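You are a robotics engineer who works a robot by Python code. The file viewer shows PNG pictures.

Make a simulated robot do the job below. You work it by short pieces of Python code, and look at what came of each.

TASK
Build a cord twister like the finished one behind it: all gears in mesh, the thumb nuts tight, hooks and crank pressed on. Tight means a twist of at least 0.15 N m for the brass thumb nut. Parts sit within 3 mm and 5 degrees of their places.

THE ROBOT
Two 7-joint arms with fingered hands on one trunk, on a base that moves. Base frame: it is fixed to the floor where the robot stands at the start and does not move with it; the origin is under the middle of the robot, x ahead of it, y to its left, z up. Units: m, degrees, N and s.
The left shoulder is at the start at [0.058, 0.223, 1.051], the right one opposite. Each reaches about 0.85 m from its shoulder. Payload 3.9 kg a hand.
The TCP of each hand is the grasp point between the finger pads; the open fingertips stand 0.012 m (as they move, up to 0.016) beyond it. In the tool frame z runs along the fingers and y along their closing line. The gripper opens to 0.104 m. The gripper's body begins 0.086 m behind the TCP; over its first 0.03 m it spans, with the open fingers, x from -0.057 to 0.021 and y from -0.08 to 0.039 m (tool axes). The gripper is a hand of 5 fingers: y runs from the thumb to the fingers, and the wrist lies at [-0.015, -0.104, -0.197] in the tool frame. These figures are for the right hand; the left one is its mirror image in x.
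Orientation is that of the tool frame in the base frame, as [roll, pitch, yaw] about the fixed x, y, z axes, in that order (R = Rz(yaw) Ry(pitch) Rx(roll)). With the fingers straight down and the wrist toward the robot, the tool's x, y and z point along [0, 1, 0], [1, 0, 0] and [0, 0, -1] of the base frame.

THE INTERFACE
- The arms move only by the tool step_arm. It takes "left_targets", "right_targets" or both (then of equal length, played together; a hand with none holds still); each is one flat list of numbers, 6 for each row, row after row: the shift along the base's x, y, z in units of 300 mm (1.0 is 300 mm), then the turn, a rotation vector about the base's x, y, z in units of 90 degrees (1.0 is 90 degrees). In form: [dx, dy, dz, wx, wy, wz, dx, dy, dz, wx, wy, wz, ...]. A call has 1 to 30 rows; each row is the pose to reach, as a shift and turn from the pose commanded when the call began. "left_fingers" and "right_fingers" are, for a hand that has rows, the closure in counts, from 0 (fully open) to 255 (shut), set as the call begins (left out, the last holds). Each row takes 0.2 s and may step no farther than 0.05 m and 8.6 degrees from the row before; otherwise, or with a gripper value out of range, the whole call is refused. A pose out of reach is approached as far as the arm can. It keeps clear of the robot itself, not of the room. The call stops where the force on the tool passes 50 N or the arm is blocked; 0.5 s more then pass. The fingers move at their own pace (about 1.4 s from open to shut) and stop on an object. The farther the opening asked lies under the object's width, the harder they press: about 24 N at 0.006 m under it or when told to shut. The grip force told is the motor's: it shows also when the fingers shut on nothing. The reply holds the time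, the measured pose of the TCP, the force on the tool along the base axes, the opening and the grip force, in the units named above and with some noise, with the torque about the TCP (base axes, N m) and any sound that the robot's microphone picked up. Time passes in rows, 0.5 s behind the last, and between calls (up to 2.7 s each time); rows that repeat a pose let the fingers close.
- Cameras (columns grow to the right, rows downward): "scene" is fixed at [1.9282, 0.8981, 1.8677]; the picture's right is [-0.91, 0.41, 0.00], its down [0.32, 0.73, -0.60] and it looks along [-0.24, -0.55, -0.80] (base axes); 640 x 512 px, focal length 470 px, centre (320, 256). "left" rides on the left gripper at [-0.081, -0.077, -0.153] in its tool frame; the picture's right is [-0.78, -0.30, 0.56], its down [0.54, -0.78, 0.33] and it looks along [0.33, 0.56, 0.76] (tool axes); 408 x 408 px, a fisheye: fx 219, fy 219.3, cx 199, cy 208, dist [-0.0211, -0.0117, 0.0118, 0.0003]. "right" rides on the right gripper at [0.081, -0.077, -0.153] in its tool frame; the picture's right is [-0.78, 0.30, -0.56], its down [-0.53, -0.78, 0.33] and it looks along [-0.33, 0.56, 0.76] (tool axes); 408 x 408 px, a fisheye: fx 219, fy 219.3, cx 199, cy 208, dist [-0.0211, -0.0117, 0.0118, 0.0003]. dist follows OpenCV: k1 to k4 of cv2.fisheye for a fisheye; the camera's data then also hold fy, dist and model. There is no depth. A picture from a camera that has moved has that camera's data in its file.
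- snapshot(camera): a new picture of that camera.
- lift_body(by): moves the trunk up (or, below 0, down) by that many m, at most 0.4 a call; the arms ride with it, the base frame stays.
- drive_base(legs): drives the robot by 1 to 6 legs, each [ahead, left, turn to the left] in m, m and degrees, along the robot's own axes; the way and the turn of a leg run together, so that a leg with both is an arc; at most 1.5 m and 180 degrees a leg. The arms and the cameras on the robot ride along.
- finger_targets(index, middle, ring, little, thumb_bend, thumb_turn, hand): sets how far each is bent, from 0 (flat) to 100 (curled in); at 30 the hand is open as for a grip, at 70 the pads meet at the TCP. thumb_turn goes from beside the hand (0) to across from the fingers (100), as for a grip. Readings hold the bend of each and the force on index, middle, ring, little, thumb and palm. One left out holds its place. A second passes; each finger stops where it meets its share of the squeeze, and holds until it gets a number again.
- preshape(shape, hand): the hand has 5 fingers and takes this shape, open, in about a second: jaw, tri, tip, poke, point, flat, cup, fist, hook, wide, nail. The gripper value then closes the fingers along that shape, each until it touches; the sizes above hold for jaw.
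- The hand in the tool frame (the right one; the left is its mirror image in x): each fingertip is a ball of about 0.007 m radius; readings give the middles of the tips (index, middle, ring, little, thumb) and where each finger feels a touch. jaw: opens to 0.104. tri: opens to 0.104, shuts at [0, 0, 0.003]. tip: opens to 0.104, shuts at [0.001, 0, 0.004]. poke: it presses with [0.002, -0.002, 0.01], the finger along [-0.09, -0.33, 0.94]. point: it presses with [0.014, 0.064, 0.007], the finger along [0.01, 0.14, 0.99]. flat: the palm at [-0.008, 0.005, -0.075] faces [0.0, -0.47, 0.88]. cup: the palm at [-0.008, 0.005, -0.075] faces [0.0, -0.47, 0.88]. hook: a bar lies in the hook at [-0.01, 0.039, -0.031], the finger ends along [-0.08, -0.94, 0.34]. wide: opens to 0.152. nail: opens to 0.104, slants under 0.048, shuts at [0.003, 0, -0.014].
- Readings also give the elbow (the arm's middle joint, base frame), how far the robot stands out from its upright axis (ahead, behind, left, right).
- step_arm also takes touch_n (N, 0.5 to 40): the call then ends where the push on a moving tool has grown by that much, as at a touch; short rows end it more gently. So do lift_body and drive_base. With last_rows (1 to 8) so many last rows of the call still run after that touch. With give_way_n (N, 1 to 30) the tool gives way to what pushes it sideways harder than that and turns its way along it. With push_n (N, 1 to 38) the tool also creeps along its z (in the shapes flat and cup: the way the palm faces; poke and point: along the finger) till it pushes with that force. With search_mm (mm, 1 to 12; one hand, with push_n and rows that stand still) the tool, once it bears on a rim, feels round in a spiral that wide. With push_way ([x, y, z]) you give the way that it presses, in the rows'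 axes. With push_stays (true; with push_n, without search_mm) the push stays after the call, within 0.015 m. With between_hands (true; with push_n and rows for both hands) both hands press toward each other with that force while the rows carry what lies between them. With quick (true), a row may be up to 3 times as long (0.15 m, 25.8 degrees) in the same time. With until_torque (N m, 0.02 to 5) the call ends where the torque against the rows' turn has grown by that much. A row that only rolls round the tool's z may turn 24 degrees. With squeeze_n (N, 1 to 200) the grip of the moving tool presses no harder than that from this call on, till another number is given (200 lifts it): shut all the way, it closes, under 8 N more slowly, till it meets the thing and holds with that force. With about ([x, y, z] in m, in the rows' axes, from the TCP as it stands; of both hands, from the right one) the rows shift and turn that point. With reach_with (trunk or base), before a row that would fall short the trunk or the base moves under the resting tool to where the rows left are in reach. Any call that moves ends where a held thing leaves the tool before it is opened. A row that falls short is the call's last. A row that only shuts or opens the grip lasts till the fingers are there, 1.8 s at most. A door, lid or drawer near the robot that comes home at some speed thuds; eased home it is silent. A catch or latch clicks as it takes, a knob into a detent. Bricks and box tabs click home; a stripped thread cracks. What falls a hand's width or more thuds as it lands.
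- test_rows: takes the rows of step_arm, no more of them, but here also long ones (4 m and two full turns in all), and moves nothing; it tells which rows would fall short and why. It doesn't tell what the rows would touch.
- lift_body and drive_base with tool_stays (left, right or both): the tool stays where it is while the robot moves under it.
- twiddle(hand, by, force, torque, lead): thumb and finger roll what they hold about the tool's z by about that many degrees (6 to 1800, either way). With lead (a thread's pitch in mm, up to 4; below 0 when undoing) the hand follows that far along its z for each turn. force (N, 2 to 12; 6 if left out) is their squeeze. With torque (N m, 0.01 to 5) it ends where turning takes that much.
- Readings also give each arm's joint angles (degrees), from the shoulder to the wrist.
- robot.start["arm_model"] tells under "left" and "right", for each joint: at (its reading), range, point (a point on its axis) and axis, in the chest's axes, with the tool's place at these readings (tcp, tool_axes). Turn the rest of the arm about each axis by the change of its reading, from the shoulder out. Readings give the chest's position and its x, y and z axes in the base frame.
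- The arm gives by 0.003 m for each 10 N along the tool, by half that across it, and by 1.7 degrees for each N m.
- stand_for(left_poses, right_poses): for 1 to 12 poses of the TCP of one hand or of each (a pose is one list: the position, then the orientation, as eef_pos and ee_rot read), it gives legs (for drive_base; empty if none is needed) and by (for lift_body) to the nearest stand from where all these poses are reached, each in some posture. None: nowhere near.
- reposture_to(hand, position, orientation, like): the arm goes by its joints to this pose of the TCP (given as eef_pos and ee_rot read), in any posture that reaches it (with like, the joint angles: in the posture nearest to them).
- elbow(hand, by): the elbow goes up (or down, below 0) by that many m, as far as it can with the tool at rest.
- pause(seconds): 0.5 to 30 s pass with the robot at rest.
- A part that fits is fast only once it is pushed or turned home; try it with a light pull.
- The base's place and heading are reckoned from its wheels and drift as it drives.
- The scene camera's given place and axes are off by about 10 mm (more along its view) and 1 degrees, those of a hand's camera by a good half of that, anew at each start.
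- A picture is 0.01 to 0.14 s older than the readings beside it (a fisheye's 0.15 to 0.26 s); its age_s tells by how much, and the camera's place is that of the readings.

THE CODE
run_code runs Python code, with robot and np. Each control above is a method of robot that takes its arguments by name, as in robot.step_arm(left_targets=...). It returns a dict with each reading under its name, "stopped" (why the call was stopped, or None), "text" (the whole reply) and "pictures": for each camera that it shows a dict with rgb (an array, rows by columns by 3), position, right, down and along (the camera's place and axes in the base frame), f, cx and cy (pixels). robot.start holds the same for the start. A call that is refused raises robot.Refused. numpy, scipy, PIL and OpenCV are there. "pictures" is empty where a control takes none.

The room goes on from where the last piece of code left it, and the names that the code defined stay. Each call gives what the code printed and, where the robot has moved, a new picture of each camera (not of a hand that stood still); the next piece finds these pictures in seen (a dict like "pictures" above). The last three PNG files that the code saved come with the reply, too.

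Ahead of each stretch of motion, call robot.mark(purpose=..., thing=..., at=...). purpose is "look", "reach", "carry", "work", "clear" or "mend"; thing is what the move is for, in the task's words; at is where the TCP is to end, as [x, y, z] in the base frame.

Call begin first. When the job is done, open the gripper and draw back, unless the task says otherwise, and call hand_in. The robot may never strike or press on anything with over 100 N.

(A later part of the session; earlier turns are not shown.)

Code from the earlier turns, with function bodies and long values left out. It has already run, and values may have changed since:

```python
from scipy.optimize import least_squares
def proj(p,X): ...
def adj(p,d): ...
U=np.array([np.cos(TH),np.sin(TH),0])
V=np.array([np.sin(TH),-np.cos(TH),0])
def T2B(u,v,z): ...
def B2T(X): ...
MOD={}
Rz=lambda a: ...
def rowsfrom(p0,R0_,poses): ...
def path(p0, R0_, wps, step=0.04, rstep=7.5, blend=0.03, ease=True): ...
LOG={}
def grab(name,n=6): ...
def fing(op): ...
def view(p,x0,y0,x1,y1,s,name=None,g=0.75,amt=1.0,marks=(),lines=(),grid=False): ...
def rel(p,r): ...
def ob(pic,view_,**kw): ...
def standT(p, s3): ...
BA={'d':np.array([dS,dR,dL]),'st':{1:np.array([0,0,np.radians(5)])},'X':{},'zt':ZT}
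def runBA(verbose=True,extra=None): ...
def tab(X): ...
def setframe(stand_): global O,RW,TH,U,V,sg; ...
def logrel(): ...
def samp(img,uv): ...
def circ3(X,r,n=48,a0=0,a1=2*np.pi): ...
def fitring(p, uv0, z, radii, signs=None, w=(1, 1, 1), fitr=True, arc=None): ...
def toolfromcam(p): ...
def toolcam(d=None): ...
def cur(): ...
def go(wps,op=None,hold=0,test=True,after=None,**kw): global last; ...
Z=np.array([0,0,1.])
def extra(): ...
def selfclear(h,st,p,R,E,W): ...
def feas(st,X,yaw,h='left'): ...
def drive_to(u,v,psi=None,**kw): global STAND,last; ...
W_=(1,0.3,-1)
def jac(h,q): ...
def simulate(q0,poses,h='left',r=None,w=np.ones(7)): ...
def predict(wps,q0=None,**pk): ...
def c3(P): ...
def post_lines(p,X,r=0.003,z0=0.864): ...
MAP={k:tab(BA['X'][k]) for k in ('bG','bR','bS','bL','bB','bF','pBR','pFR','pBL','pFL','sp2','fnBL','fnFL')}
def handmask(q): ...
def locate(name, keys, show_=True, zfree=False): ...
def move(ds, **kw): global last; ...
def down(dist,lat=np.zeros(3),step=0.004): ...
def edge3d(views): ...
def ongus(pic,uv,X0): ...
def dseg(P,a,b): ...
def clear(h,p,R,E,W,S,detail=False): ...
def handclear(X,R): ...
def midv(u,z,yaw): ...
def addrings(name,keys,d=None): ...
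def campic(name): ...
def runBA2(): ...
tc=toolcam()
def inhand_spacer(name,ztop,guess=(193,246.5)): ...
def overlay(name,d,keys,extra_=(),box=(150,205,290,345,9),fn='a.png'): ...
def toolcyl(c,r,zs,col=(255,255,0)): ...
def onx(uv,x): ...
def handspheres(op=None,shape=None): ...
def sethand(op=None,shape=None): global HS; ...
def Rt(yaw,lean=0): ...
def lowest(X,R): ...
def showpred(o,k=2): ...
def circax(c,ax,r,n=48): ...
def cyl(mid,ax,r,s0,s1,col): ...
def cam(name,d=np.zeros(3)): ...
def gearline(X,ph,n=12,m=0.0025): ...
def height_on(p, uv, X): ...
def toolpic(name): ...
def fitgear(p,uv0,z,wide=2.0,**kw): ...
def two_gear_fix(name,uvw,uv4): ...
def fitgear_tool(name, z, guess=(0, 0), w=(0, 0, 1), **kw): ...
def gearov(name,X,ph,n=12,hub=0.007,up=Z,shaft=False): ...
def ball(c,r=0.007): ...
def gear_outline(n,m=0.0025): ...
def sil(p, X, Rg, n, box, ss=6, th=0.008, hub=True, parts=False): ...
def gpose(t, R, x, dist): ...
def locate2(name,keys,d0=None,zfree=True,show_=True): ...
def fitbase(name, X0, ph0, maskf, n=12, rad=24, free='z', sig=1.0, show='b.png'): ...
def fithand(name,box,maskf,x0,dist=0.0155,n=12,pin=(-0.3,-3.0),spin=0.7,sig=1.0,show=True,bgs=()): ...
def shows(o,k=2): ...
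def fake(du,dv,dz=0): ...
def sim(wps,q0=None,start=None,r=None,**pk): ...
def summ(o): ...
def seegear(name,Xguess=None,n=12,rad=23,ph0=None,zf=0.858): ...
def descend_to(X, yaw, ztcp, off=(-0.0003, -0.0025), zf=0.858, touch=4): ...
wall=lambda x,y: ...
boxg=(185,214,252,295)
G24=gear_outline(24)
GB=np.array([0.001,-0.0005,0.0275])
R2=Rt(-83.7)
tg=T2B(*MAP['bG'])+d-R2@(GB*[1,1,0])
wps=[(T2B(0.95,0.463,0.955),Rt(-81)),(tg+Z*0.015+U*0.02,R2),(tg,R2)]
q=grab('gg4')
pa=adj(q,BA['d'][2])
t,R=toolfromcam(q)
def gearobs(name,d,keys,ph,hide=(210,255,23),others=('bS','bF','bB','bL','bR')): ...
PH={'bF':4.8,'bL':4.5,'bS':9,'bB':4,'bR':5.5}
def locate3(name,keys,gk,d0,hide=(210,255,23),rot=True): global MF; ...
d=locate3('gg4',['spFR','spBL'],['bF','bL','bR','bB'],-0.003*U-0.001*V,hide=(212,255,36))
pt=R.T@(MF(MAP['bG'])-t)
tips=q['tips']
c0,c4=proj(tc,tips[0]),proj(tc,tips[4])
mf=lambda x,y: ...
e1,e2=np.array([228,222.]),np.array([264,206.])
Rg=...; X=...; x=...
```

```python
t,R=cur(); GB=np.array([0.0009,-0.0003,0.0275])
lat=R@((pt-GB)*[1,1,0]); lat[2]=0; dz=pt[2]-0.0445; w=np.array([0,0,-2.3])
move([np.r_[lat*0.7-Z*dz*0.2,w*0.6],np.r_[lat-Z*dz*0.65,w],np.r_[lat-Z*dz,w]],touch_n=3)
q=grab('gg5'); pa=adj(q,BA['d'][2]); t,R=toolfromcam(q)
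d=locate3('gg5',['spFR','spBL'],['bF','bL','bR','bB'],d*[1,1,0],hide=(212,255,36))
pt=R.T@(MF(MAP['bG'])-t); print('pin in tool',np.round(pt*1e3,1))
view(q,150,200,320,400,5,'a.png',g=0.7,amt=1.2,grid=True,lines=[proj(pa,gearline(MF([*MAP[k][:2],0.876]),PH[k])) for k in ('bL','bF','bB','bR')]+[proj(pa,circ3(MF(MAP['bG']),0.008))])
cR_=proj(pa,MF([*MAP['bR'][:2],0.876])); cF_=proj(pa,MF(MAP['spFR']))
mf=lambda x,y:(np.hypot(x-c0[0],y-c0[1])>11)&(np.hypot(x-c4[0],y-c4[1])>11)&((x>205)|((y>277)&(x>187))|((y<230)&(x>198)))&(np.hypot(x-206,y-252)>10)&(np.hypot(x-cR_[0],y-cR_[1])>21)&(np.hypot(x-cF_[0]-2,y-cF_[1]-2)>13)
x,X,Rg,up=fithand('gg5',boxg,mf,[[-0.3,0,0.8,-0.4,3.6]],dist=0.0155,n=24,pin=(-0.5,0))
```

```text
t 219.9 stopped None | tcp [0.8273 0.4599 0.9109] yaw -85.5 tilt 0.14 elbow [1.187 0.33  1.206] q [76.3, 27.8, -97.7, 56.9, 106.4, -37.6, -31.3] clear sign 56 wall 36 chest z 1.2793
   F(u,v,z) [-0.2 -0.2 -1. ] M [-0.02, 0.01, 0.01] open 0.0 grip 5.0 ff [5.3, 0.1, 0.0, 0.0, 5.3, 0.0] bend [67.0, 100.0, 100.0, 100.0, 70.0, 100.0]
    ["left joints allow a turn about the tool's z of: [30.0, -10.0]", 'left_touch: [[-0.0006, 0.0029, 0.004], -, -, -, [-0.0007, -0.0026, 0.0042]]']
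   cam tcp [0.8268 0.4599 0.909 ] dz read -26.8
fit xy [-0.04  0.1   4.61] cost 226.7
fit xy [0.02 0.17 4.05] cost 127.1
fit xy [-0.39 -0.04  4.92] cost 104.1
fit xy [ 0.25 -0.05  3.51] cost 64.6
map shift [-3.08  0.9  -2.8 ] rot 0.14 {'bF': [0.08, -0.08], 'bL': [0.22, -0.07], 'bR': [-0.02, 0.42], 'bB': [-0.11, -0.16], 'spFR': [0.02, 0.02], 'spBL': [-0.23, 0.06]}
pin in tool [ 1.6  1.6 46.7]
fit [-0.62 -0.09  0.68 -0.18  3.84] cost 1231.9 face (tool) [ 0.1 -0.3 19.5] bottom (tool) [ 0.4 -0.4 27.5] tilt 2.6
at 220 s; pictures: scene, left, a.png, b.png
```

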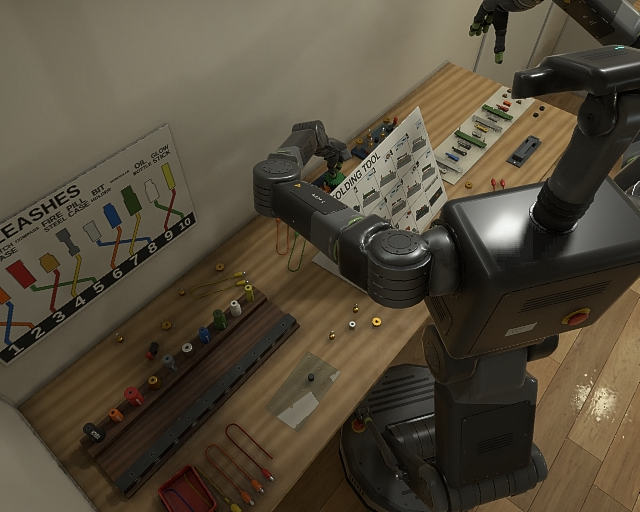

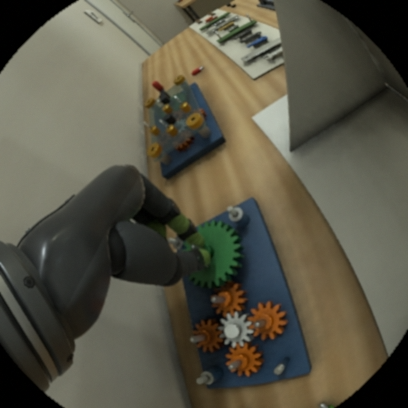

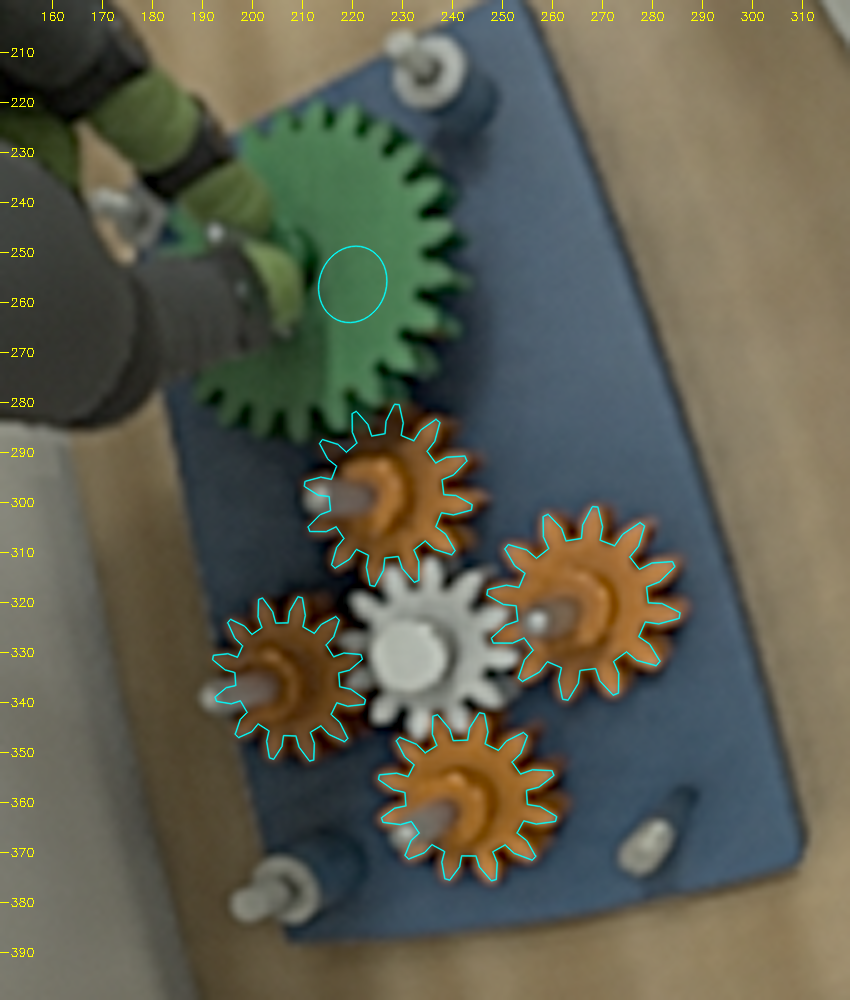

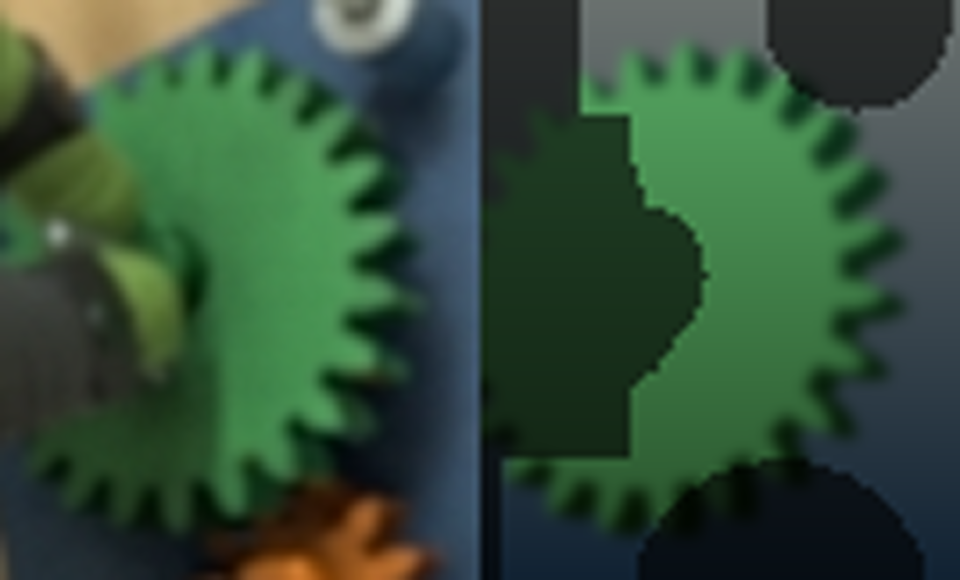

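```python
t,R=cur()
lat=R@np.array([0.0007,0.0017,0]); lat[2]=0
move(down(0.022,lat,0.003),touch_n=2.5)
q=grab('gg6'); pa=adj(q,BA['d'][2]); t,R=toolfromcam(q)
d=locate3('gg6',['spFR','spBL'],['bF','bL','bB'],d*[1,1,0],hide=(212,255,36))
pt=R.T@(MF(MAP['bG'])-t); print('pin in tool',np.round(pt*1e3,1))
view(q,150,200,320,400,5,'a.png',g=0.7,amt=1.2,grid=True,lines=[proj(pa,gearline(MF([*MAP['bG'][:2],0.876]),3.6,24))])
```

```text
t 221.9 stopped stopped in row 7 (left hand): the force on the tool changed by as much as was asked; the commanded pose now lies on the row's line, as far along as the tool got | tcp [0.8247 0.462  0.8961] yaw -85.5 tilt 0.10 elbow [1.18  0.328 1.198] q [75.3, 26.4, -98.6, 54.4, 108.5, -36.6, -33.6] clear sign 53 wall 34 chest z 1.2777
   F(u,v,z) [0.5 0.2 0.8] M [0.01, 0.01, 0.0] open 0.0 grip 5.2 ff [5.5, 0.0, 0.0, 0.1, 5.7, 0.0] bend [68.0, 100.0, 100.0, 100.0, 70.0, 100.0]
    ["left joints allow a turn about the tool's z of: [30.0, -10.0]", "stopped in row 7 (left hand): the force on the tool changed by as much as was asked; the commanded pose now lies on the row's line, as far along as the tool got", 'left_touch: [[-0.0009, 0.0026, 0.0041], -, -, -, [-0.0015, -0.0023, 0.0043]]']
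   cam tcp [0.8259 0.4608 0.8952] dz read -14.8
fit xy [-0.14  0.11  4.19] cost 259.5
fit xy [-0.2   0.36  4.14] cost 197.0
fit xy [0.02 0.08 3.44] cost 75.2
map shift [-1.91  0.57 -0.95] rot -0.02 {'bF': [0.03, 0.09], 'bL': [0.3, 0.06], 'bB': [-0.03, -0.1], 'spFR': [-0.08, 0.01], 'spBL': [-0.11, -0.09]}
pin in tool [ 0.4 -0.5 31. ]
at 222 s; pictures: scene, left, a.png
```

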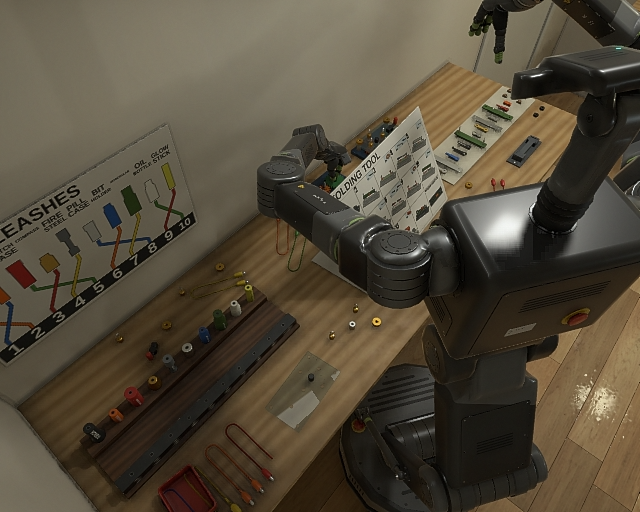

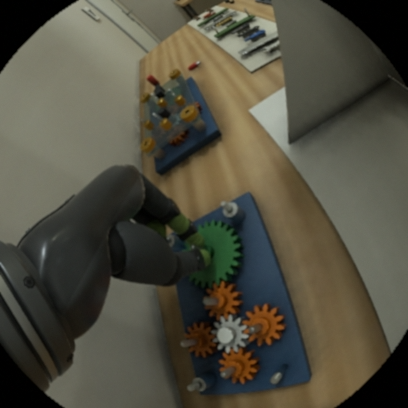

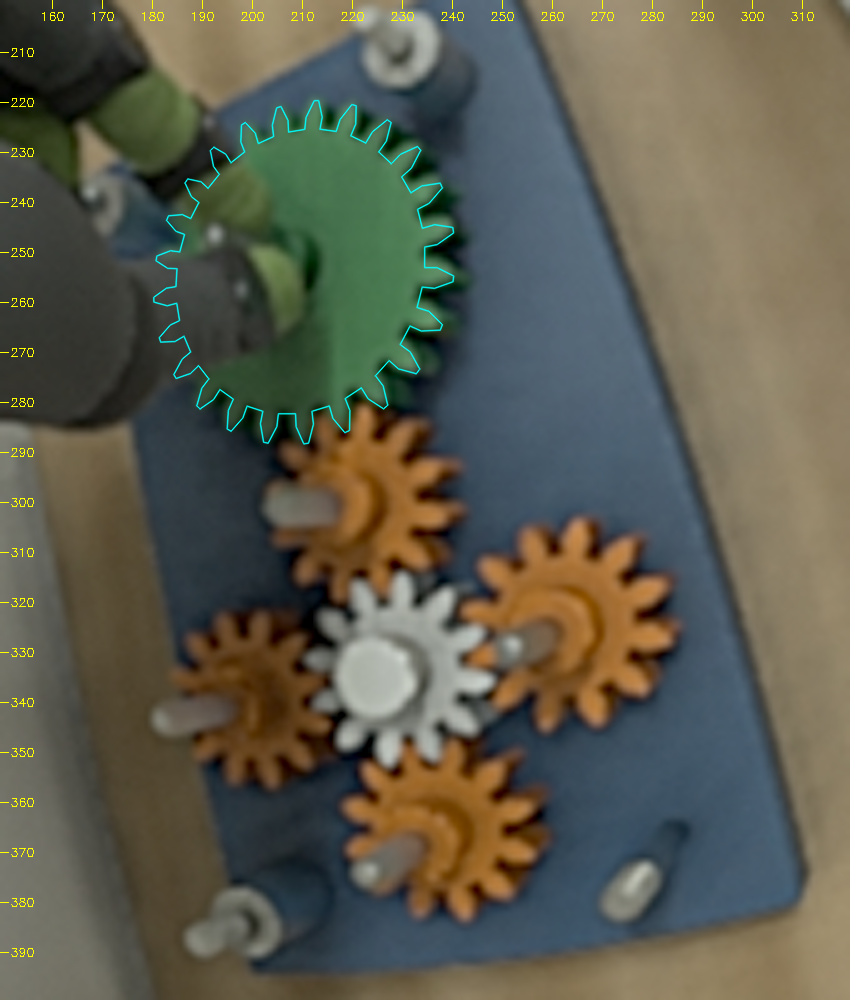

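```python
t,R=cur(); t1=t+Z*0.05
o0=sim([(t1,R),(T2B(1.05,0.45,0.96),Rt(-85)),(T2B(1.17,0.41,0.96),Rt(-80))]); print(summ(o0))
for du,dv in ((0,-0.15),(0,-0.2),(0,-0.25),(0,-0.3),(0.08,-0.2),(0.08,-0.25),(-0.1,-0.25),(-0.1,-0.3)):
  for yw in (-90,-70,-45):
    s0=T2B(1.17,0.41,0.96)+du*U+dv*V; r_=fake(du,dv)
    wps=[(T2B(1.172,0.124,0.91),Rt(yw)),(T2B(1.172,0.124,0.866),Rt(yw))]
    o1=sim(wps,q0=o0[-1][0],start=(s0,Rt(-80)),r=r_)
    print(du,dv,yw,'|',summ(o1))
```

```text
sign 45 wall 35 self 255 err 0.000 lim 38 endq [  81   88 -103  106  108  -37  -41]
0 -0.15 -90 | sign 51 wall 255 self 168 err 0.000 lim 21 endq [  69   88 -115  120   88  -17  -36]
0 -0.15 -70 | sign 51 wall 255 self 129 err 0.000 lim 15 endq [  72   90 -123  126   22  -18   43]
0 -0.15 -45 | sign 51 wall 250 self 99 err 0.000 lim 7 endq [  72   86 -127  133   -4  -40   88]
0 -0.2 -90 | sign 53 wall 303 self 209 err 0.000 lim 30 endq [  70   86 -113  111  108  -21  -54]
0 -0.2 -70 | sign 53 wall 302 self 173 err 0.000 lim 23 endq [  69   88 -115  118   51  -15   17]
0 -0.2 -45 | sign 51 wall 295 self 148 err 0.000 lim 15 endq [  70   86 -119  125    7  -33   79]
0 -0.25 -90 | sign 69 wall 347 self 253 err 0.000 lim 38 endq [  70   82 -109  101  122  -26  -66]
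0 -0.25 -70 | sign 63 wall 346 self 219 err 0.000 lim 32 endq [  71   84 -112  109   81  -15  -12]
0 -0.25 -45 | sign 64 wall 339 self 197 err 0.000 lim 23 endq [  69   84 -113  117   20  -27   67]
0 -0.3 -90 | sign 69 wall 366 self 278 err 0.000 lim 34 endq [  69   77 -105   89  130  -33  -74]
0 -0.3 -70 | sign 63 wall 371 self 265 err 0.000 lim 37 endq [  71   80 -110   98  105  -18  -35]
0 -0.3 -45 | sign 64 wall 376 self 246 err 0.000 lim 32 endq [  68   82 -108  107   36  -23   52]
0.08 -0.2 -90 | sign 69 wall 298 self 181 err 0.000 lim 30 endq [  71   74 -111  111   86  -21  -24]
0.08 -0.2 -70 | sign 63 wall 298 self 155 err 0.000 lim 23 endq [  65   75 -106  118   38  -24   36]
0.08 -0.2 -45 | sign 64 wall 295 self 151 err 0.000 lim 16 endq [  62   73 -106  124   14  -45   78]
0.08 -0.25 -90 | sign 69 wall 343 self 230 err 0.000 lim 37 endq [  71   71 -108  101  106  -24  -44]
0.08 -0.25 -70 | sign 63 wall 342 self 205 err 0.000 lim 32 endq [  70   73 -108  108   58  -21   17]
0.08 -0.25 -45 | sign 64 wall 339 self 199 err 0.000 lim 24 endq [  64   72 -103  115   23  -38   69]
-0.1 -0.25 -90 | sign 14 wall 341 self 271 err 0.000 lim 25 endq [  74   92 -117   96  139  -34  -91]
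-0.1 -0.25 -70 | sign 15 wall 341 self 264 err 0.000 lim 26 endq [  77   96 -121  104  128  -18  -66]
-0.1 -0.25 -45 | sign 14 wall 339 self 232 err 0.000 lim 17 endq [  85   99 -130  113   39  -14   39]
-0.1 -0.3 -90 | sign 49 wall 366 self 281 err 0.000 lim 19 endq [  71   86 -111   85  145  -40  -95]
-0.1 -0.3 -70 | sign 50 wall 371 self 274 err 0.000 lim 26 endq [  74   90 -116   93  138  -23  -73]
-0.1 -0.3 -45 | sign 51 wall 376 self 266 err 0.000 lim 31 endq [  72   93 -116  104   63  -11   19]
at 222 s; pictures: none, as the robot has not moved
```

```python
for yw in (-110,-100,-90,-80):
    wps=[(t1,R),(T2B(1.05,0.45,0.96),Rt(-85)),(T2B(1.18,0.38,0.96),Rt(-88)),(T2B(1.18,0.2,0.95),Rt(yw)),(T2B(1.172,0.124,0.91),Rt(yw)),(T2B(1.172,0.124,0.866),Rt(yw))]
    o=sim(wps); print(yw,summ(o))
    if yw==-100: shows(o)
    p0,R0_=cur(); ps=path(p0,R0_,wps,step=0.045); print(len(ps),robot.test_rows(left_targets=rowsfrom(p0,R0_,ps))['text'][:300])
```

```text
-110 sign 45 wall 35 self 75 err 0.000 lim 2 endq [  63   87 -125  137   45  -18  -13]
18 every row is in reach
left fingertips at the last pose, as now bent (base frame): [[1.597, 0.384, 0.865], [1.608, 0.374, 0.926], [1.611, 0.358, 0.933], [1.612, 0.346, 0.939], [1.614, 0.383, 0.865]]
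-100 sign 45 wall 35 self 77 err 0.009 lim 0 endq [  69   88 -135  139   13  -18   23]
   [0.83 0.46 0.92]  -85 [ 78  28 -99  57 108 -38 -32] [1.18 0.33 1.21] [54. 35.] self 255 0.0000
   [0.87 0.46 0.95]  -85 [  82   38 -101   70  106  -38  -27] [1.24 0.34 1.24] [45. 38.] self 278 0.0000
   [0.95 0.45 0.95]  -85 [  83   51 -102   83  105  -37  -28] [1.31 0.33 1.25] [47. 41.] self 304 0.0000
   [1.03 0.45 0.96]  -85 [  82   64 -102   91  107  -38  -34] [1.38 0.31 1.25] [50. 46.] self 299 0.0000
   [1.1  0.42 0.96]  -86 [  81   76 -102  100  108  -39  -40] [1.44 0.28 1.26] [80. 72.] self 274 0.0000
   [1.16 0.39 0.96]  -88 [  80   88 -102  109  111  -39  -48] [1.49 0.23 1.27] [112. 108.] self 257 0.0000
   [1.18 0.32 0.96]  -92 [  78   96 -104  121  106  -37  -48] [1.52 0.19 1.28] [ 80. 168.] self 213 0.0001
   [1.18 0.24 0.95]  -97 [  74  101 -107  133   96  -34  -44] [1.53 0.17 1.28] [ 62. 236.] self 164 0.0001
   [1.18 0.17 0.93] -100 [  69  101 -115  143   73  -26  -29] [1.53 0.17 1.29] [ 67. 304.] self 102 0.0000
   [1.17 0.12 0.88] -100 [  71   91 -134  142   25  -20   12] [1.51 0.21 1.26] [ 70. 284.] self 81 0.0000
   [1.17 0.12 0.87] -100 [  69   88 -135  139   13  -18   23] [1.5  0.22 1.26] [ 67. 270.] self 91 0.0000
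18 left hand would fall short: row 16 (row 16: joint 4 at its end (1 is at the shoulder); short by 0.018 m and 0.0 degrees; another posture of the arm reaches the last pose; with reach_with the robot looks for a place from which the rows are in reach)
left fingertips at the last pose, as now bent (base
-90 sign 45 wall 35 self 73 err 0.042 lim 0 endq [  77   87 -147  141  -12  -24   53]
18 left hand would fall short: row 15, 16, 17 (row 15: joint 4 at its end (1 is at the shoulder); short by 0.007 m and 0.0 degrees; another posture of the arm reaches the last pose; with reach_with the robot looks for a place from which the rows are in reach)
left fingertips at the last pose, as now be
-80 sign 45 wall 35 self 52 err 0.076 lim 0 endq [  72   85 -147  143  -25  -33   72]
18 left hand would fall short: row 15, 16, 17, 18 (row 15: joint 4 at its end (1 is at the shoulder); short by 0.03 m and 1.0 degrees; another posture of the arm reaches the last pose; with reach_with the robot looks for a place from which the rows are in reach)
left fingertips at the last pose, as now
at 222 s; pictures: scene
```

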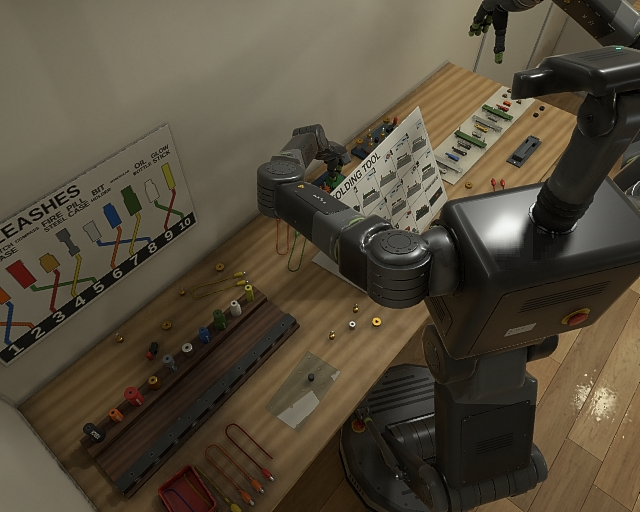

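```python
def reachq(du,dv,X,yw,q0,via=None):
    # from a neutral pose left of the sign to the target
    r_=fake(du,dv); s0=T2B(1.18,0.40,0.96); 
    oa=simulate(q0,[(s0+(du*U+dv*V)*(1-a),Rt(-85)) for a in np.linspace(0,1,6)],r=r_)
    if X[1]>0.35: wps=[(T2B(1.08,X[1],0.955),Rt((yw-85)/2 if yw<-60 else -65)),(T2B(X[0],X[1],0.95),Rt(yw)),(T2B(*X),Rt(yw))]
    else: wps=[(T2B(max(1.18,X[0]),0.22,0.95),Rt(yw)),(T2B(X[0],X[1],0.91),Rt(yw)),(T2B(*X),Rt(yw))]
    o=sim(wps,q0=oa[-1][0],start=(s0,Rt(-85)),r=r_); rng=MOD['left']['rng']; m=min(np.minimum(x[0]-rng[:,0],rng[:,1]-x[0]).min() for x in o)
    return '%3.0f/%2.0f'%(min(x[2][0] for x in o)*1e3,m) if max(x[3] for x in o)<0.002 else '  --  '
TG={'sp4':((1.172,0.124,0.866),-90),'n2':((1.123,0.085,0.862),-90),'h3':((1.222,0.143,0.868),-90),'h4':((1.128,0.147,0.868),-75),'FL':((0.9458,0.4265,0.88),-100),'BL':((0.9463,0.499,0.9),-40),'FR':((0.8028,0.4244,0.9),-85),'BR':((0.8016,0.4967,0.9),-40),'bR':((0.874,0.461,0.9),-80),'bB':((0.9036,0.492,0.9),-40)}
print('           ','  '.join('%6s'%k for k in TG))
for du in (-0.12,-0.06,0,0.05):
    for dv in (0,-0.05,-0.08,-0.12):
        print('%5.2f %5.2f'%(du,dv),'  '.join(reachq(du,dv,X,yw,o0[-1][0]) for X,yw in TG.values()))
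```

```text
sp4      n2      h3      h4      FL      BL      FR      BR      bR      bB
-0.12  0.00  60/ 4    --     94/ 8    --     42/37   60/38    8/38   47/38   42/37   50/38
-0.12 -0.05  60/12    --     94/13   16/ 4   42/32   54/31    8/33   43/31   42/33   45/32
-0.12 -0.08  60/15   49/ 7   94/15   16/12   42/28   47/21    8/30   35/20   33/30   41/22
-0.12 -0.12  60/20   49/13   94/19   16/18   14/24   31/18    5/27   12/18   12/26   29/16
-0.06  0.00   --      --     94/ 7    --     42/41   60/41    8/40   47/41   42/41   50/41
-0.06 -0.05  60/ 7    --     94/14   16/ 0   42/36   59/31    8/39   36/31   42/38   48/32
-0.06 -0.08  60/12   49/ 2   94/18   16/ 5   42/32   51/22    8/36   21/24   29/35   41/23
-0.06 -0.12  60/18   49/10   94/22   16/15   15/27   31/19   -8/17    --      2/22   23/18
 0.00  0.00   --      --      --      --     42/39   60/40    8/39   38/40   42/40   50/39
 0.00 -0.05  60/ 4    --     94/ 9   16/ 3   42/39   60/31    8/41   16/32   42/43   46/32
 0.00 -0.08  60/ 9   49/ 3   94/14   16/ 7   42/34   50/23   -2/22    --     18/33   35/24
 0.00 -0.12  60/15   49/ 9   94/21   16/14   -1/12   25/22    --      --      --     11/23
 0.05  0.00   --      --      --      --     42/40   60/40    8/38   19/31   42/40   50/39
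 0.05 -0.05  60/ 4   49/ 0   94/ 7   16/ 4   42/40   59/31   -4/12    --     30/34   41/32
 0.05 -0.08  60/ 8   49/ 4   94/12   16/ 8   42/33   44/25    --      --      --     23/26
 0.05 -0.12  60/15   49/10   94/19   16/15    --     10/23    --      --      --      --
at 222 s; pictures: none, as the robot has not moved
```

```python
t,R=cur()
robot.mark(purpose="clear",thing="green gear",at=list(t+Z*0.05))
move([np.zeros(3),np.zeros(3),Z*0.008,Z*0.025,Z*0.045],op=0.03); sethand(0.03)
q=grab('gg7'); pa=adj(q,BA['d'][2]); t,R=toolfromcam(q)
d=locate3('gg7',['spFR','spBL'],['bF','bL','bB'],d*[1,1,0],hide=(212,255,36))
cR_=proj(pa,MF([*MAP['bR'][:2],0.876]))
_,phG=fitbase('gg7',MF([*MAP['bG'][:2],0.876]),[3.6],lambda x,y:(np.hypot(x-cR_[0],y-cR_[1])>19)&(x>216),n=24,rad=33,show=None)
view(q,170,200,320,390,5,'c.png',g=0.7,amt=1.2,grid=True)
robot.mark(purpose="reach",thing="spacer",at=list(T2B(1.172,0.124,0.866)))
wps=[(T2B(0.92,0.462,0.955),R),(T2B(1.23,0.44,0.965),Rt(-88))]
print(summ(sim(wps))); go(wps,step=0.048,blend=0.05)
M3=np.array([0.972,-0.205]); drive_to(*M3)
wps=[(T2B(1.175,0.25,0.96),Rt(-90)),(T2B(1.172,0.124,0.925),Rt(-90))]
print(summ(sim(wps)))
q=grab('s40'); view(q,0,0,408,408,2.4,'a.png')
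```

```text
t 224.5 stopped None | tcp [0.825  0.4604 0.9429] yaw -85.8 tilt 0.32 elbow [1.194 0.335 1.224] q [80.1, 29.2, -98.5, 60.3, 106.1, -39.6, -28.5] clear sign 44 wall 36 chest z 1.2777
   F(u,v,z) [-0.2 -0.2  0.1] M [0.01, 0.01, -0.01] open 0.0315 grip 0.0 ff [0.0, 0.0, 0.1, 0.1, 0.1, 0.0] bend [58.0, 93.0, 95.0, 96.0, 58.0, 100.0]
    ["left joints allow a turn about the tool's z of: [30.0, -10.0]"]
   cam tcp [0.8256 0.459  0.9428] dz read 46.8
fit xy [0.61 0.15 4.45] cost 171.5
fit xy [0.3  0.57 4.01] cost 108.3
fit xy [0.41 0.07 2.76] cost 73.4
map shift [-2.64  0.37 -0.11] rot -0.18 {'bF': [-0.15, 0.01], 'bL': [0.3, -0.04], 'bB': [0.04, -0.03], 'spBL': [-0.09, 0.07]}
fit z [-1.14  0.42  3.73] cost 187.2
sign 45 wall 35 self 268 err 0.000 lim 39 endq [ 76  90 -97  94 125 -49 -68]
t 227.6 stopped None | tcp [1.2288 0.4412 0.9668] yaw -87.9 tilt 0.50 elbow [1.5   0.221 1.272] q [70.2, 89.8, -91.1, 93.8, 125.5, -48.4, -68.1] clear sign 185 wall 53 chest z 1.2792
   F(u,v,z) [-0.5  0.1  0.1] M [0.0, 0.01, 0.0] open 0.0315 grip 0.0 ff [0.1, 0.0, 0.1, 0.1, 0.0, 0.0] bend [58.0, 93.0, 95.0, 96.0, 58.0, 100.0]
    ["left joints allow a turn about the tool's z of: [140.0, -30.0]"]
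   cam tcp [1.2291 0.44   0.9647] yaw -87.9 z axis [-0.0007 -0.0068 -1.    ]
leg [-0.008 -0.129  0.   ]
robot [ 0.971  -0.2018  0.    ] -35.36830962816654
t 229.5 stopped None | tcp [1.1286 0.3601 0.966 ] yaw -87.9 tilt 0.45 elbow [1.401 0.138 1.272] q [70.2, 89.8, -91.1, 94.1, 124.9, -48.2, -67.7] clear sign 74 wall 135 chest z 1.2793
   F(u,v,z) [-0.3  0.1  0.4] M [-0.02, 0.0, -0.02] open 0.0315 grip 0.2 ff [0.0, 0.0, 0.0, 0.0, 0.0, 0.0] bend [58.0, 93.0, 95.0, 96.0, 58.0, 100.0]
sign 48 wall 154 self 176 err 0.000 lim 11 endq [  59  115 -110  133  115  -21  -74]
at 230 s; pictures: scene, right, left, c.png, a.png
```

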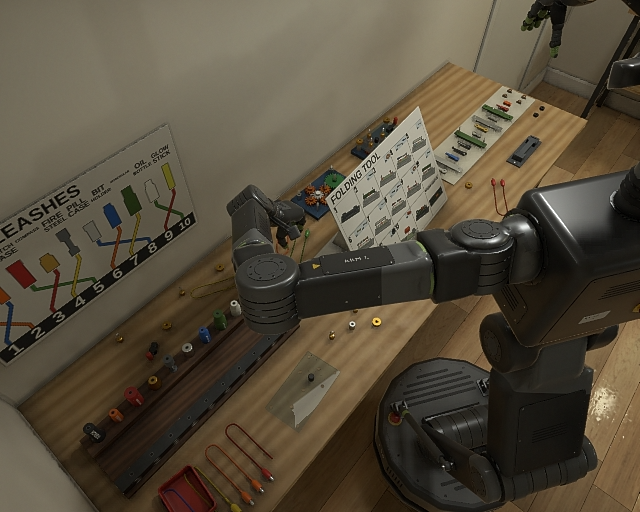

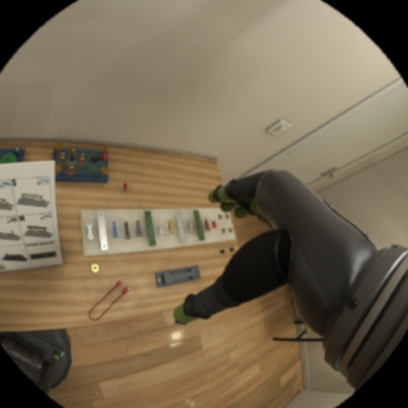

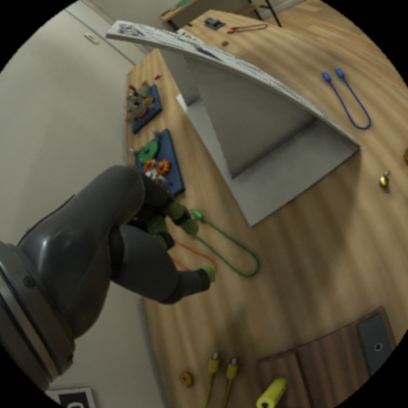

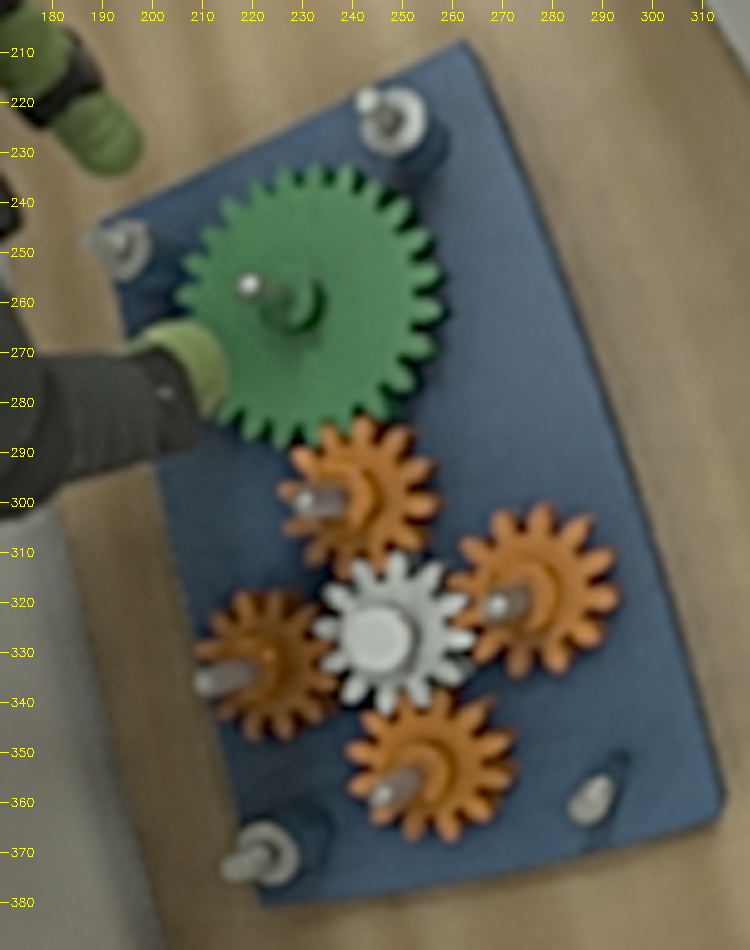

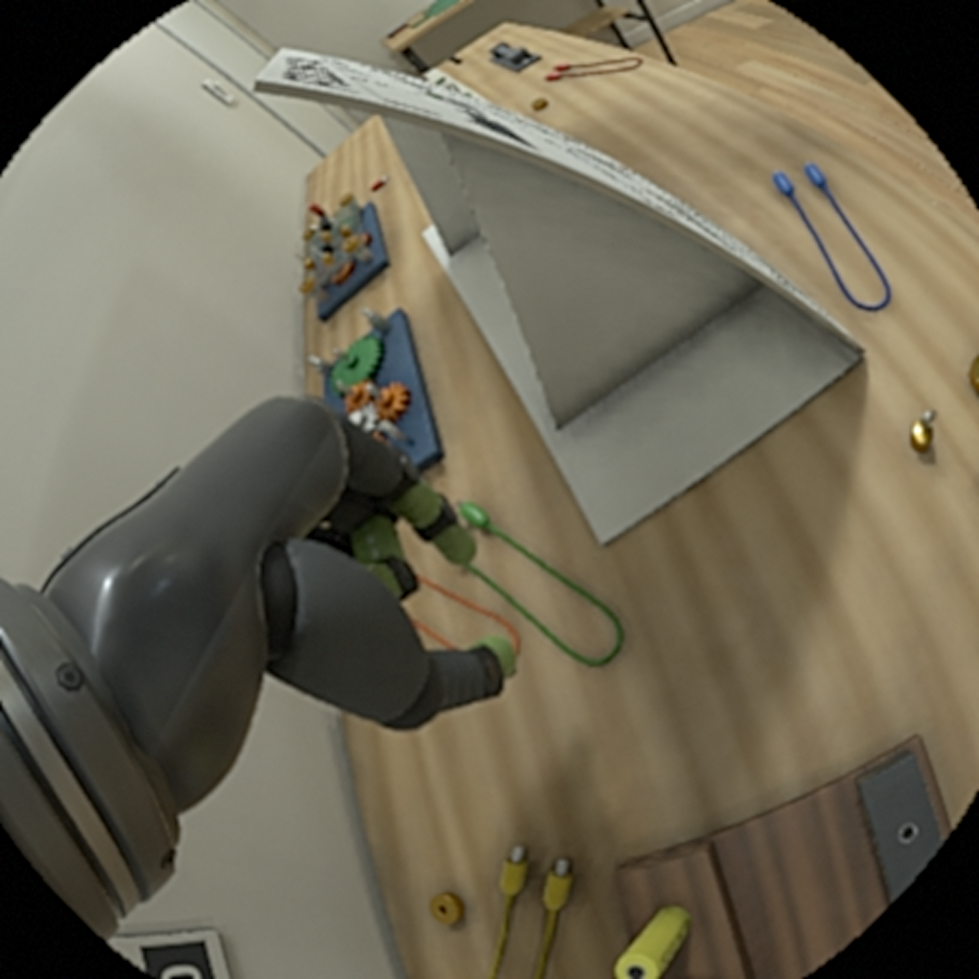

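```python
wps=[(T2B(1.178,0.26,0.955),Rt(-88)),(T2B(1.172,0.124,0.912),Rt(-86))]
print(summ(sim(wps))); go(wps,step=0.045,blend=0.05)
q=grab('s41',10); view(q,0,0,408,408,2.4,'b.png')
view(q,170,180,310,340,6,'a.png',grid=True)
```

```text
sign 51 wall 155 self 179 err 0.000 lim 12 endq [  56  113 -112  132  114  -15  -72]
t 232.0 stopped None | tcp [1.1714 0.1266 0.9141] yaw -86.2 tilt 0.50 elbow [1.453 0.031 1.337] q [57.2, 113.6, -111.5, 132.2, 115.6, -15.6, -73.0] clear sign 74 wall 370 chest z 1.2798
   F(u,v,z) [0.  0.  0.8] M [0.01, 0.0, 0.01] open 0.0315 grip 0.1 ff [0.0, 0.0, 0.1, 0.0, 0.0, 0.1] bend [58.0, 93.0, 95.0, 96.0, 58.0, 100.0]
    ["left joints allow a turn about the tool's z of: [200.0, -10.0]"]
   cam tcp [1.172  0.1264 0.9143] yaw -86.2 z axis [ 0.0011 -0.0066 -1.    ]
at 232 s; pictures: scene, left, b.png, a.png
```

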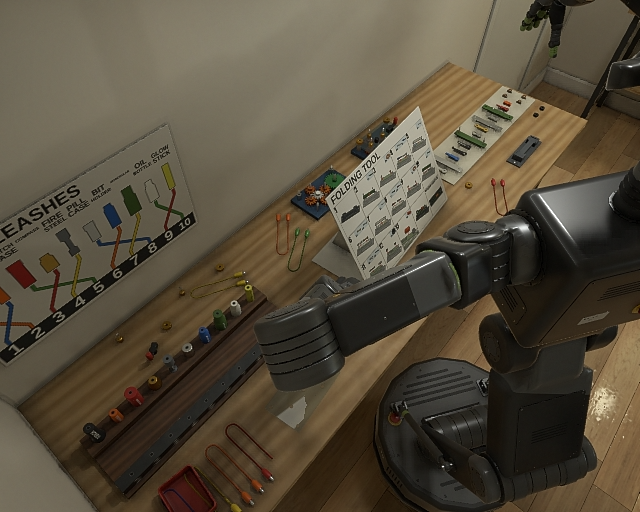

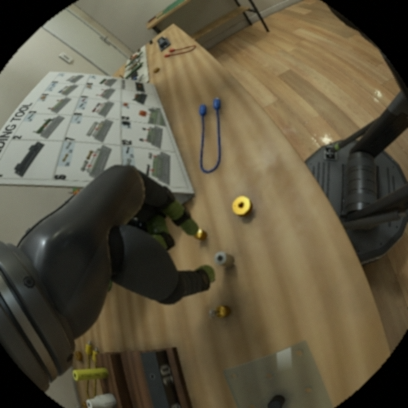

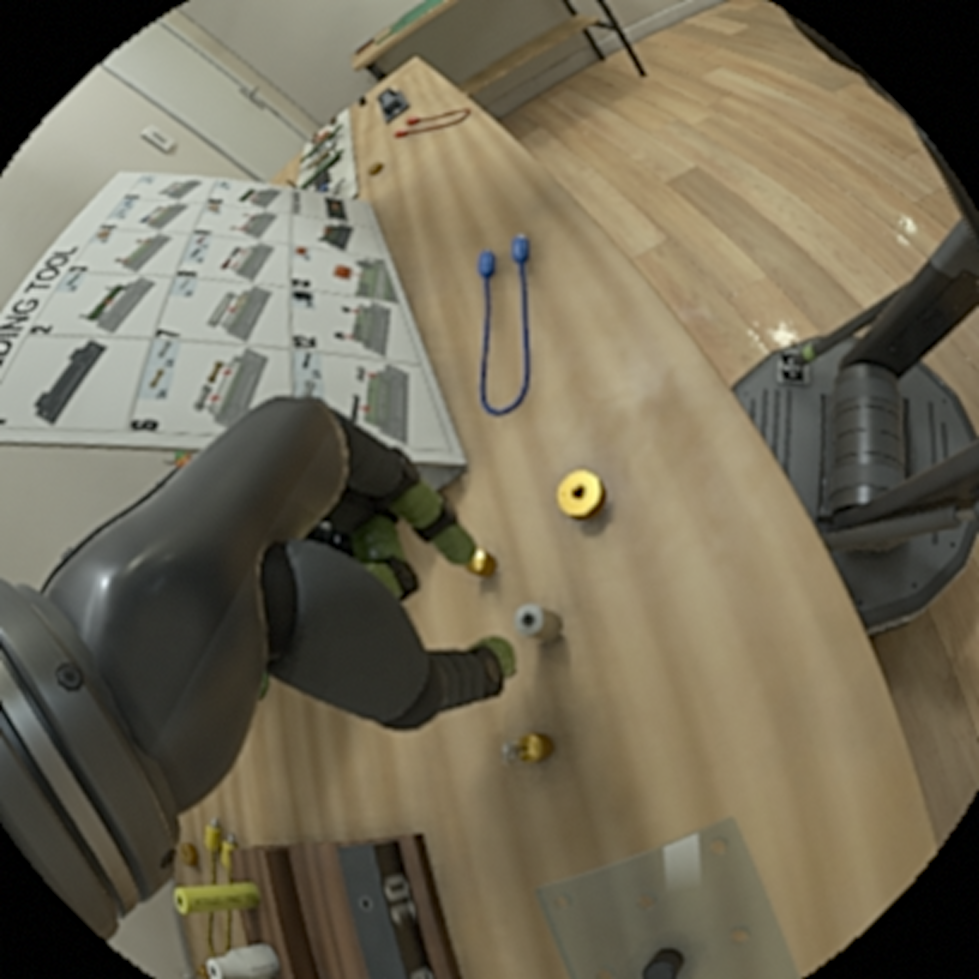

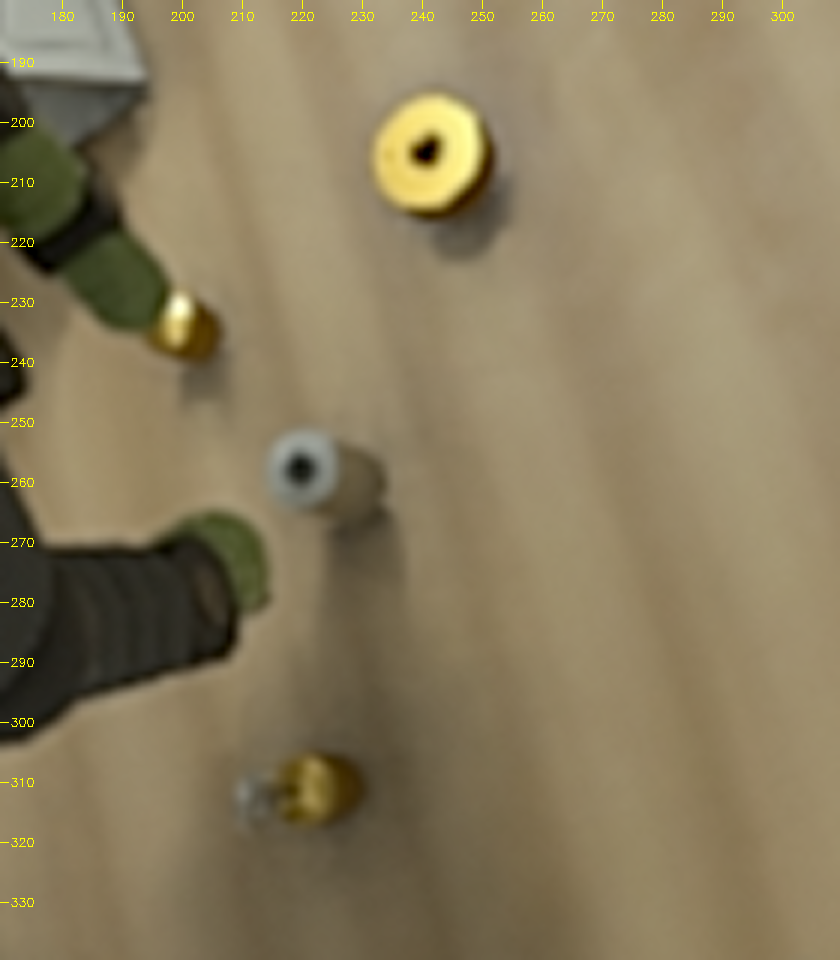

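```python
q=LOG['s41']; pa=adj(q,BA['d'][2]); t,R=toolfromcam(q)
uv,X,rr=fitring(pa,np.array([220,257.7]),0.868,[0.007,0.003],[-1,1],w=(0,0,1)); print(uv,B2T(X),rr,np.round(R.T@(X-t)*1e3,1))
LOC={}
uvn,Xn,rrn=fitring(pa,np.array([241,205.]),0.860,[0.011,0.0025],[-1,1],w=(1,1,0)); print('n2',B2T(Xn),rrn)
descend_to(X,-86,0.8665,off=(0.0,-0.0012),zf=0.868)
q=grab('s42'); pa=adj(q,BA['d'][2]); t,R=toolfromcam(q)
zt=0.868+t[2]-(t[2]+q['tcp'][2])/2
uv,X,rr=fitring(pa,proj(pa,t+R@np.array([0,-0.0012,t[2]-zt])),zt,[0.007,0.003],[-1,1],w=(0,0,1),fitr=False); gt=R.T@(X-t); print(uv,B2T(X),np.round(gt*1e3,1))
view(q,150,205,290,345,7,'a.png',g=0.7,amt=1.2,grid=True,lines=[proj(pa,circ3(X,0.007)),proj(pa,circ3(X-Z*0.018,0.007))])
view(q,230,320,360,408,7,'b.png',g=0.7,amt=1.5,grid=True)
```

```text
[219.6555 257.6258] [1.1715 0.1286 0.868 ] [0.0069 0.0026] [ 2.2  0.4 46.3]
n2 [1.1242 0.0897 0.86  ] [0.0105 0.0029]
t 234.7 stopped None | tcp [1.1714 0.1294 0.8659] yaw -85.8 tilt 0.54 elbow [1.446 0.063 1.306] q [61.3, 105.5, -122.0, 126.2, 118.1, -8.3, -77.7] clear sign 60 wall 367 chest z 1.2798
   F(u,v,z) [-0.9 -0.5 -0.2] M [0.04, 0.0, -0.01] open 0.0315 grip 0.0 ff [0.0, 0.1, 0.0, 0.0, 0.0, 0.0] bend [58.0, 93.0, 95.0, 96.0, 58.0, 100.0]
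    ["left joints allow a turn about the tool's z of: [220.0, -80.0]"]
   cam tcp [1.1701 0.1274 0.8662] dz read -48.2
[191.1478 247.9922] [1.1687 0.1304 0.8682] [ 2.9  1.6 -1.9]
at 235 s; pictures: scene, left, a.png, b.png
```

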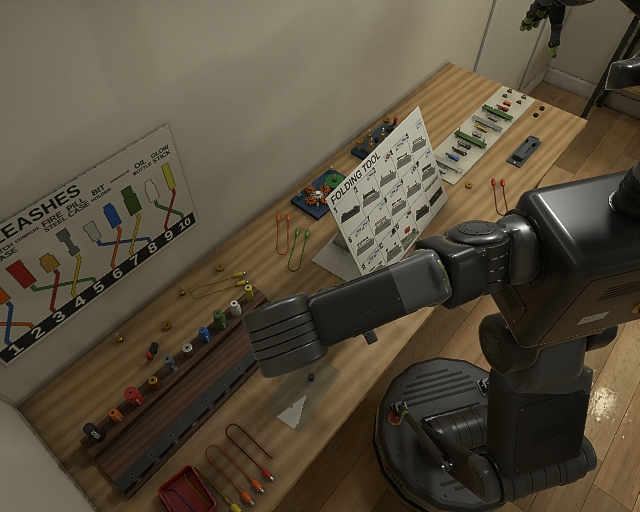

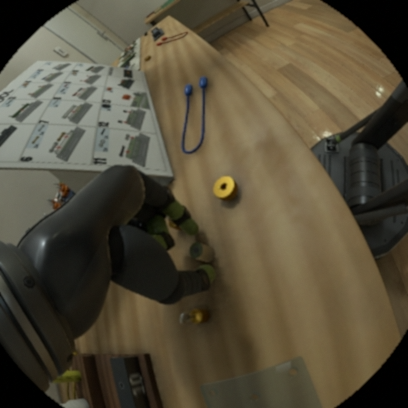

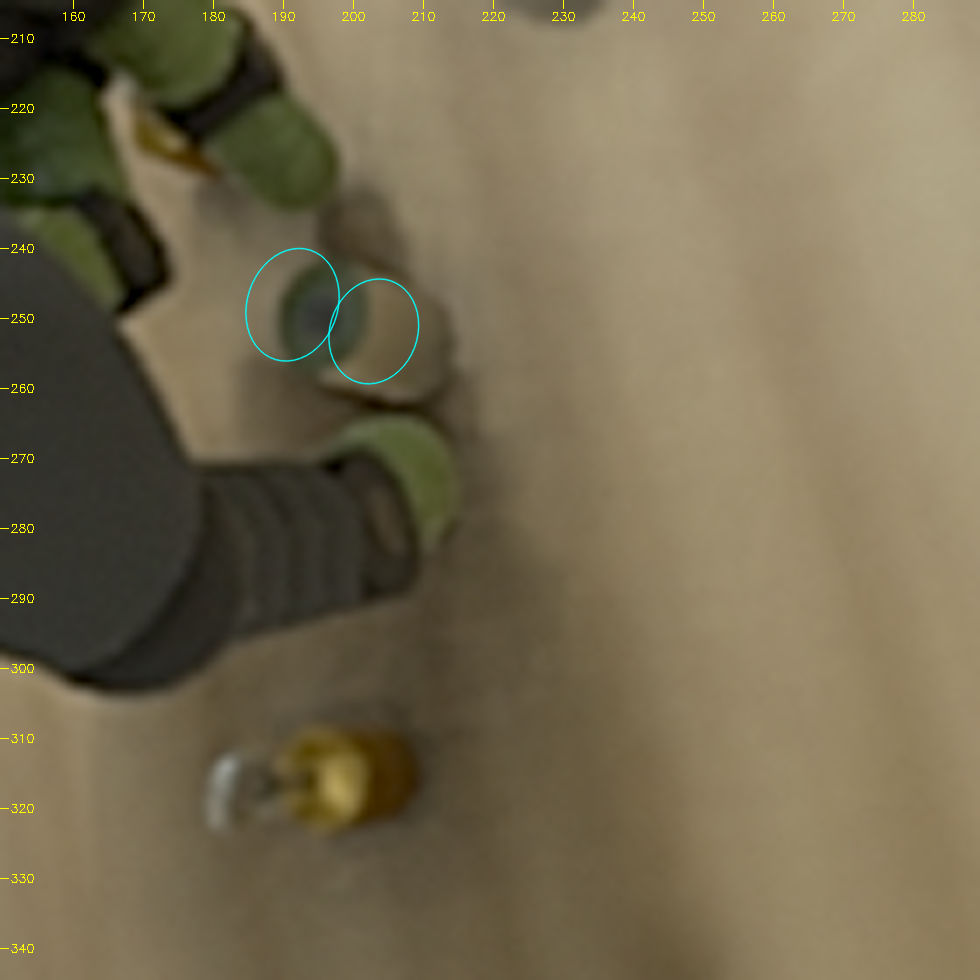

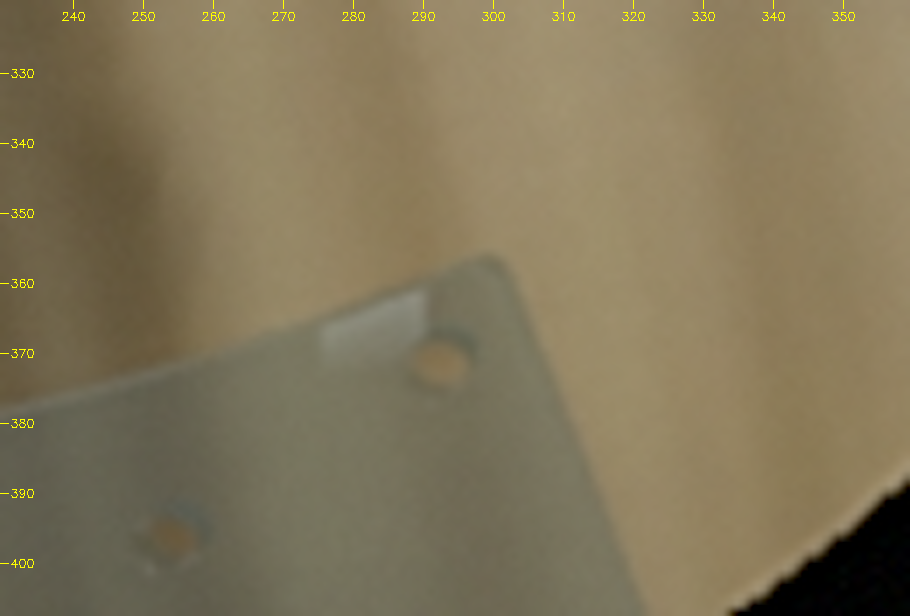

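```python
uv,X,rr=fitring(pa,np.array([195.7,250.3]),zt,[0.007],[1],w=(1,0.3,0),fitr=False); gt=R.T@(X-t); print(uv,B2T(X),np.round(gt*1e3,1))
view(q,170,215,250,295,12,'a.png',g=0.6,amt=1.2,grid=True,lines=[proj(pa,circ3(X,0.007)),proj(pa,circ3(X-Z*0.018,0.007))])
```

```text
[195.2403 249.7231] [1.1719 0.1269 0.8682] [-0.4 -1.8 -2. ]
at 235 s; pictures: a.png
```

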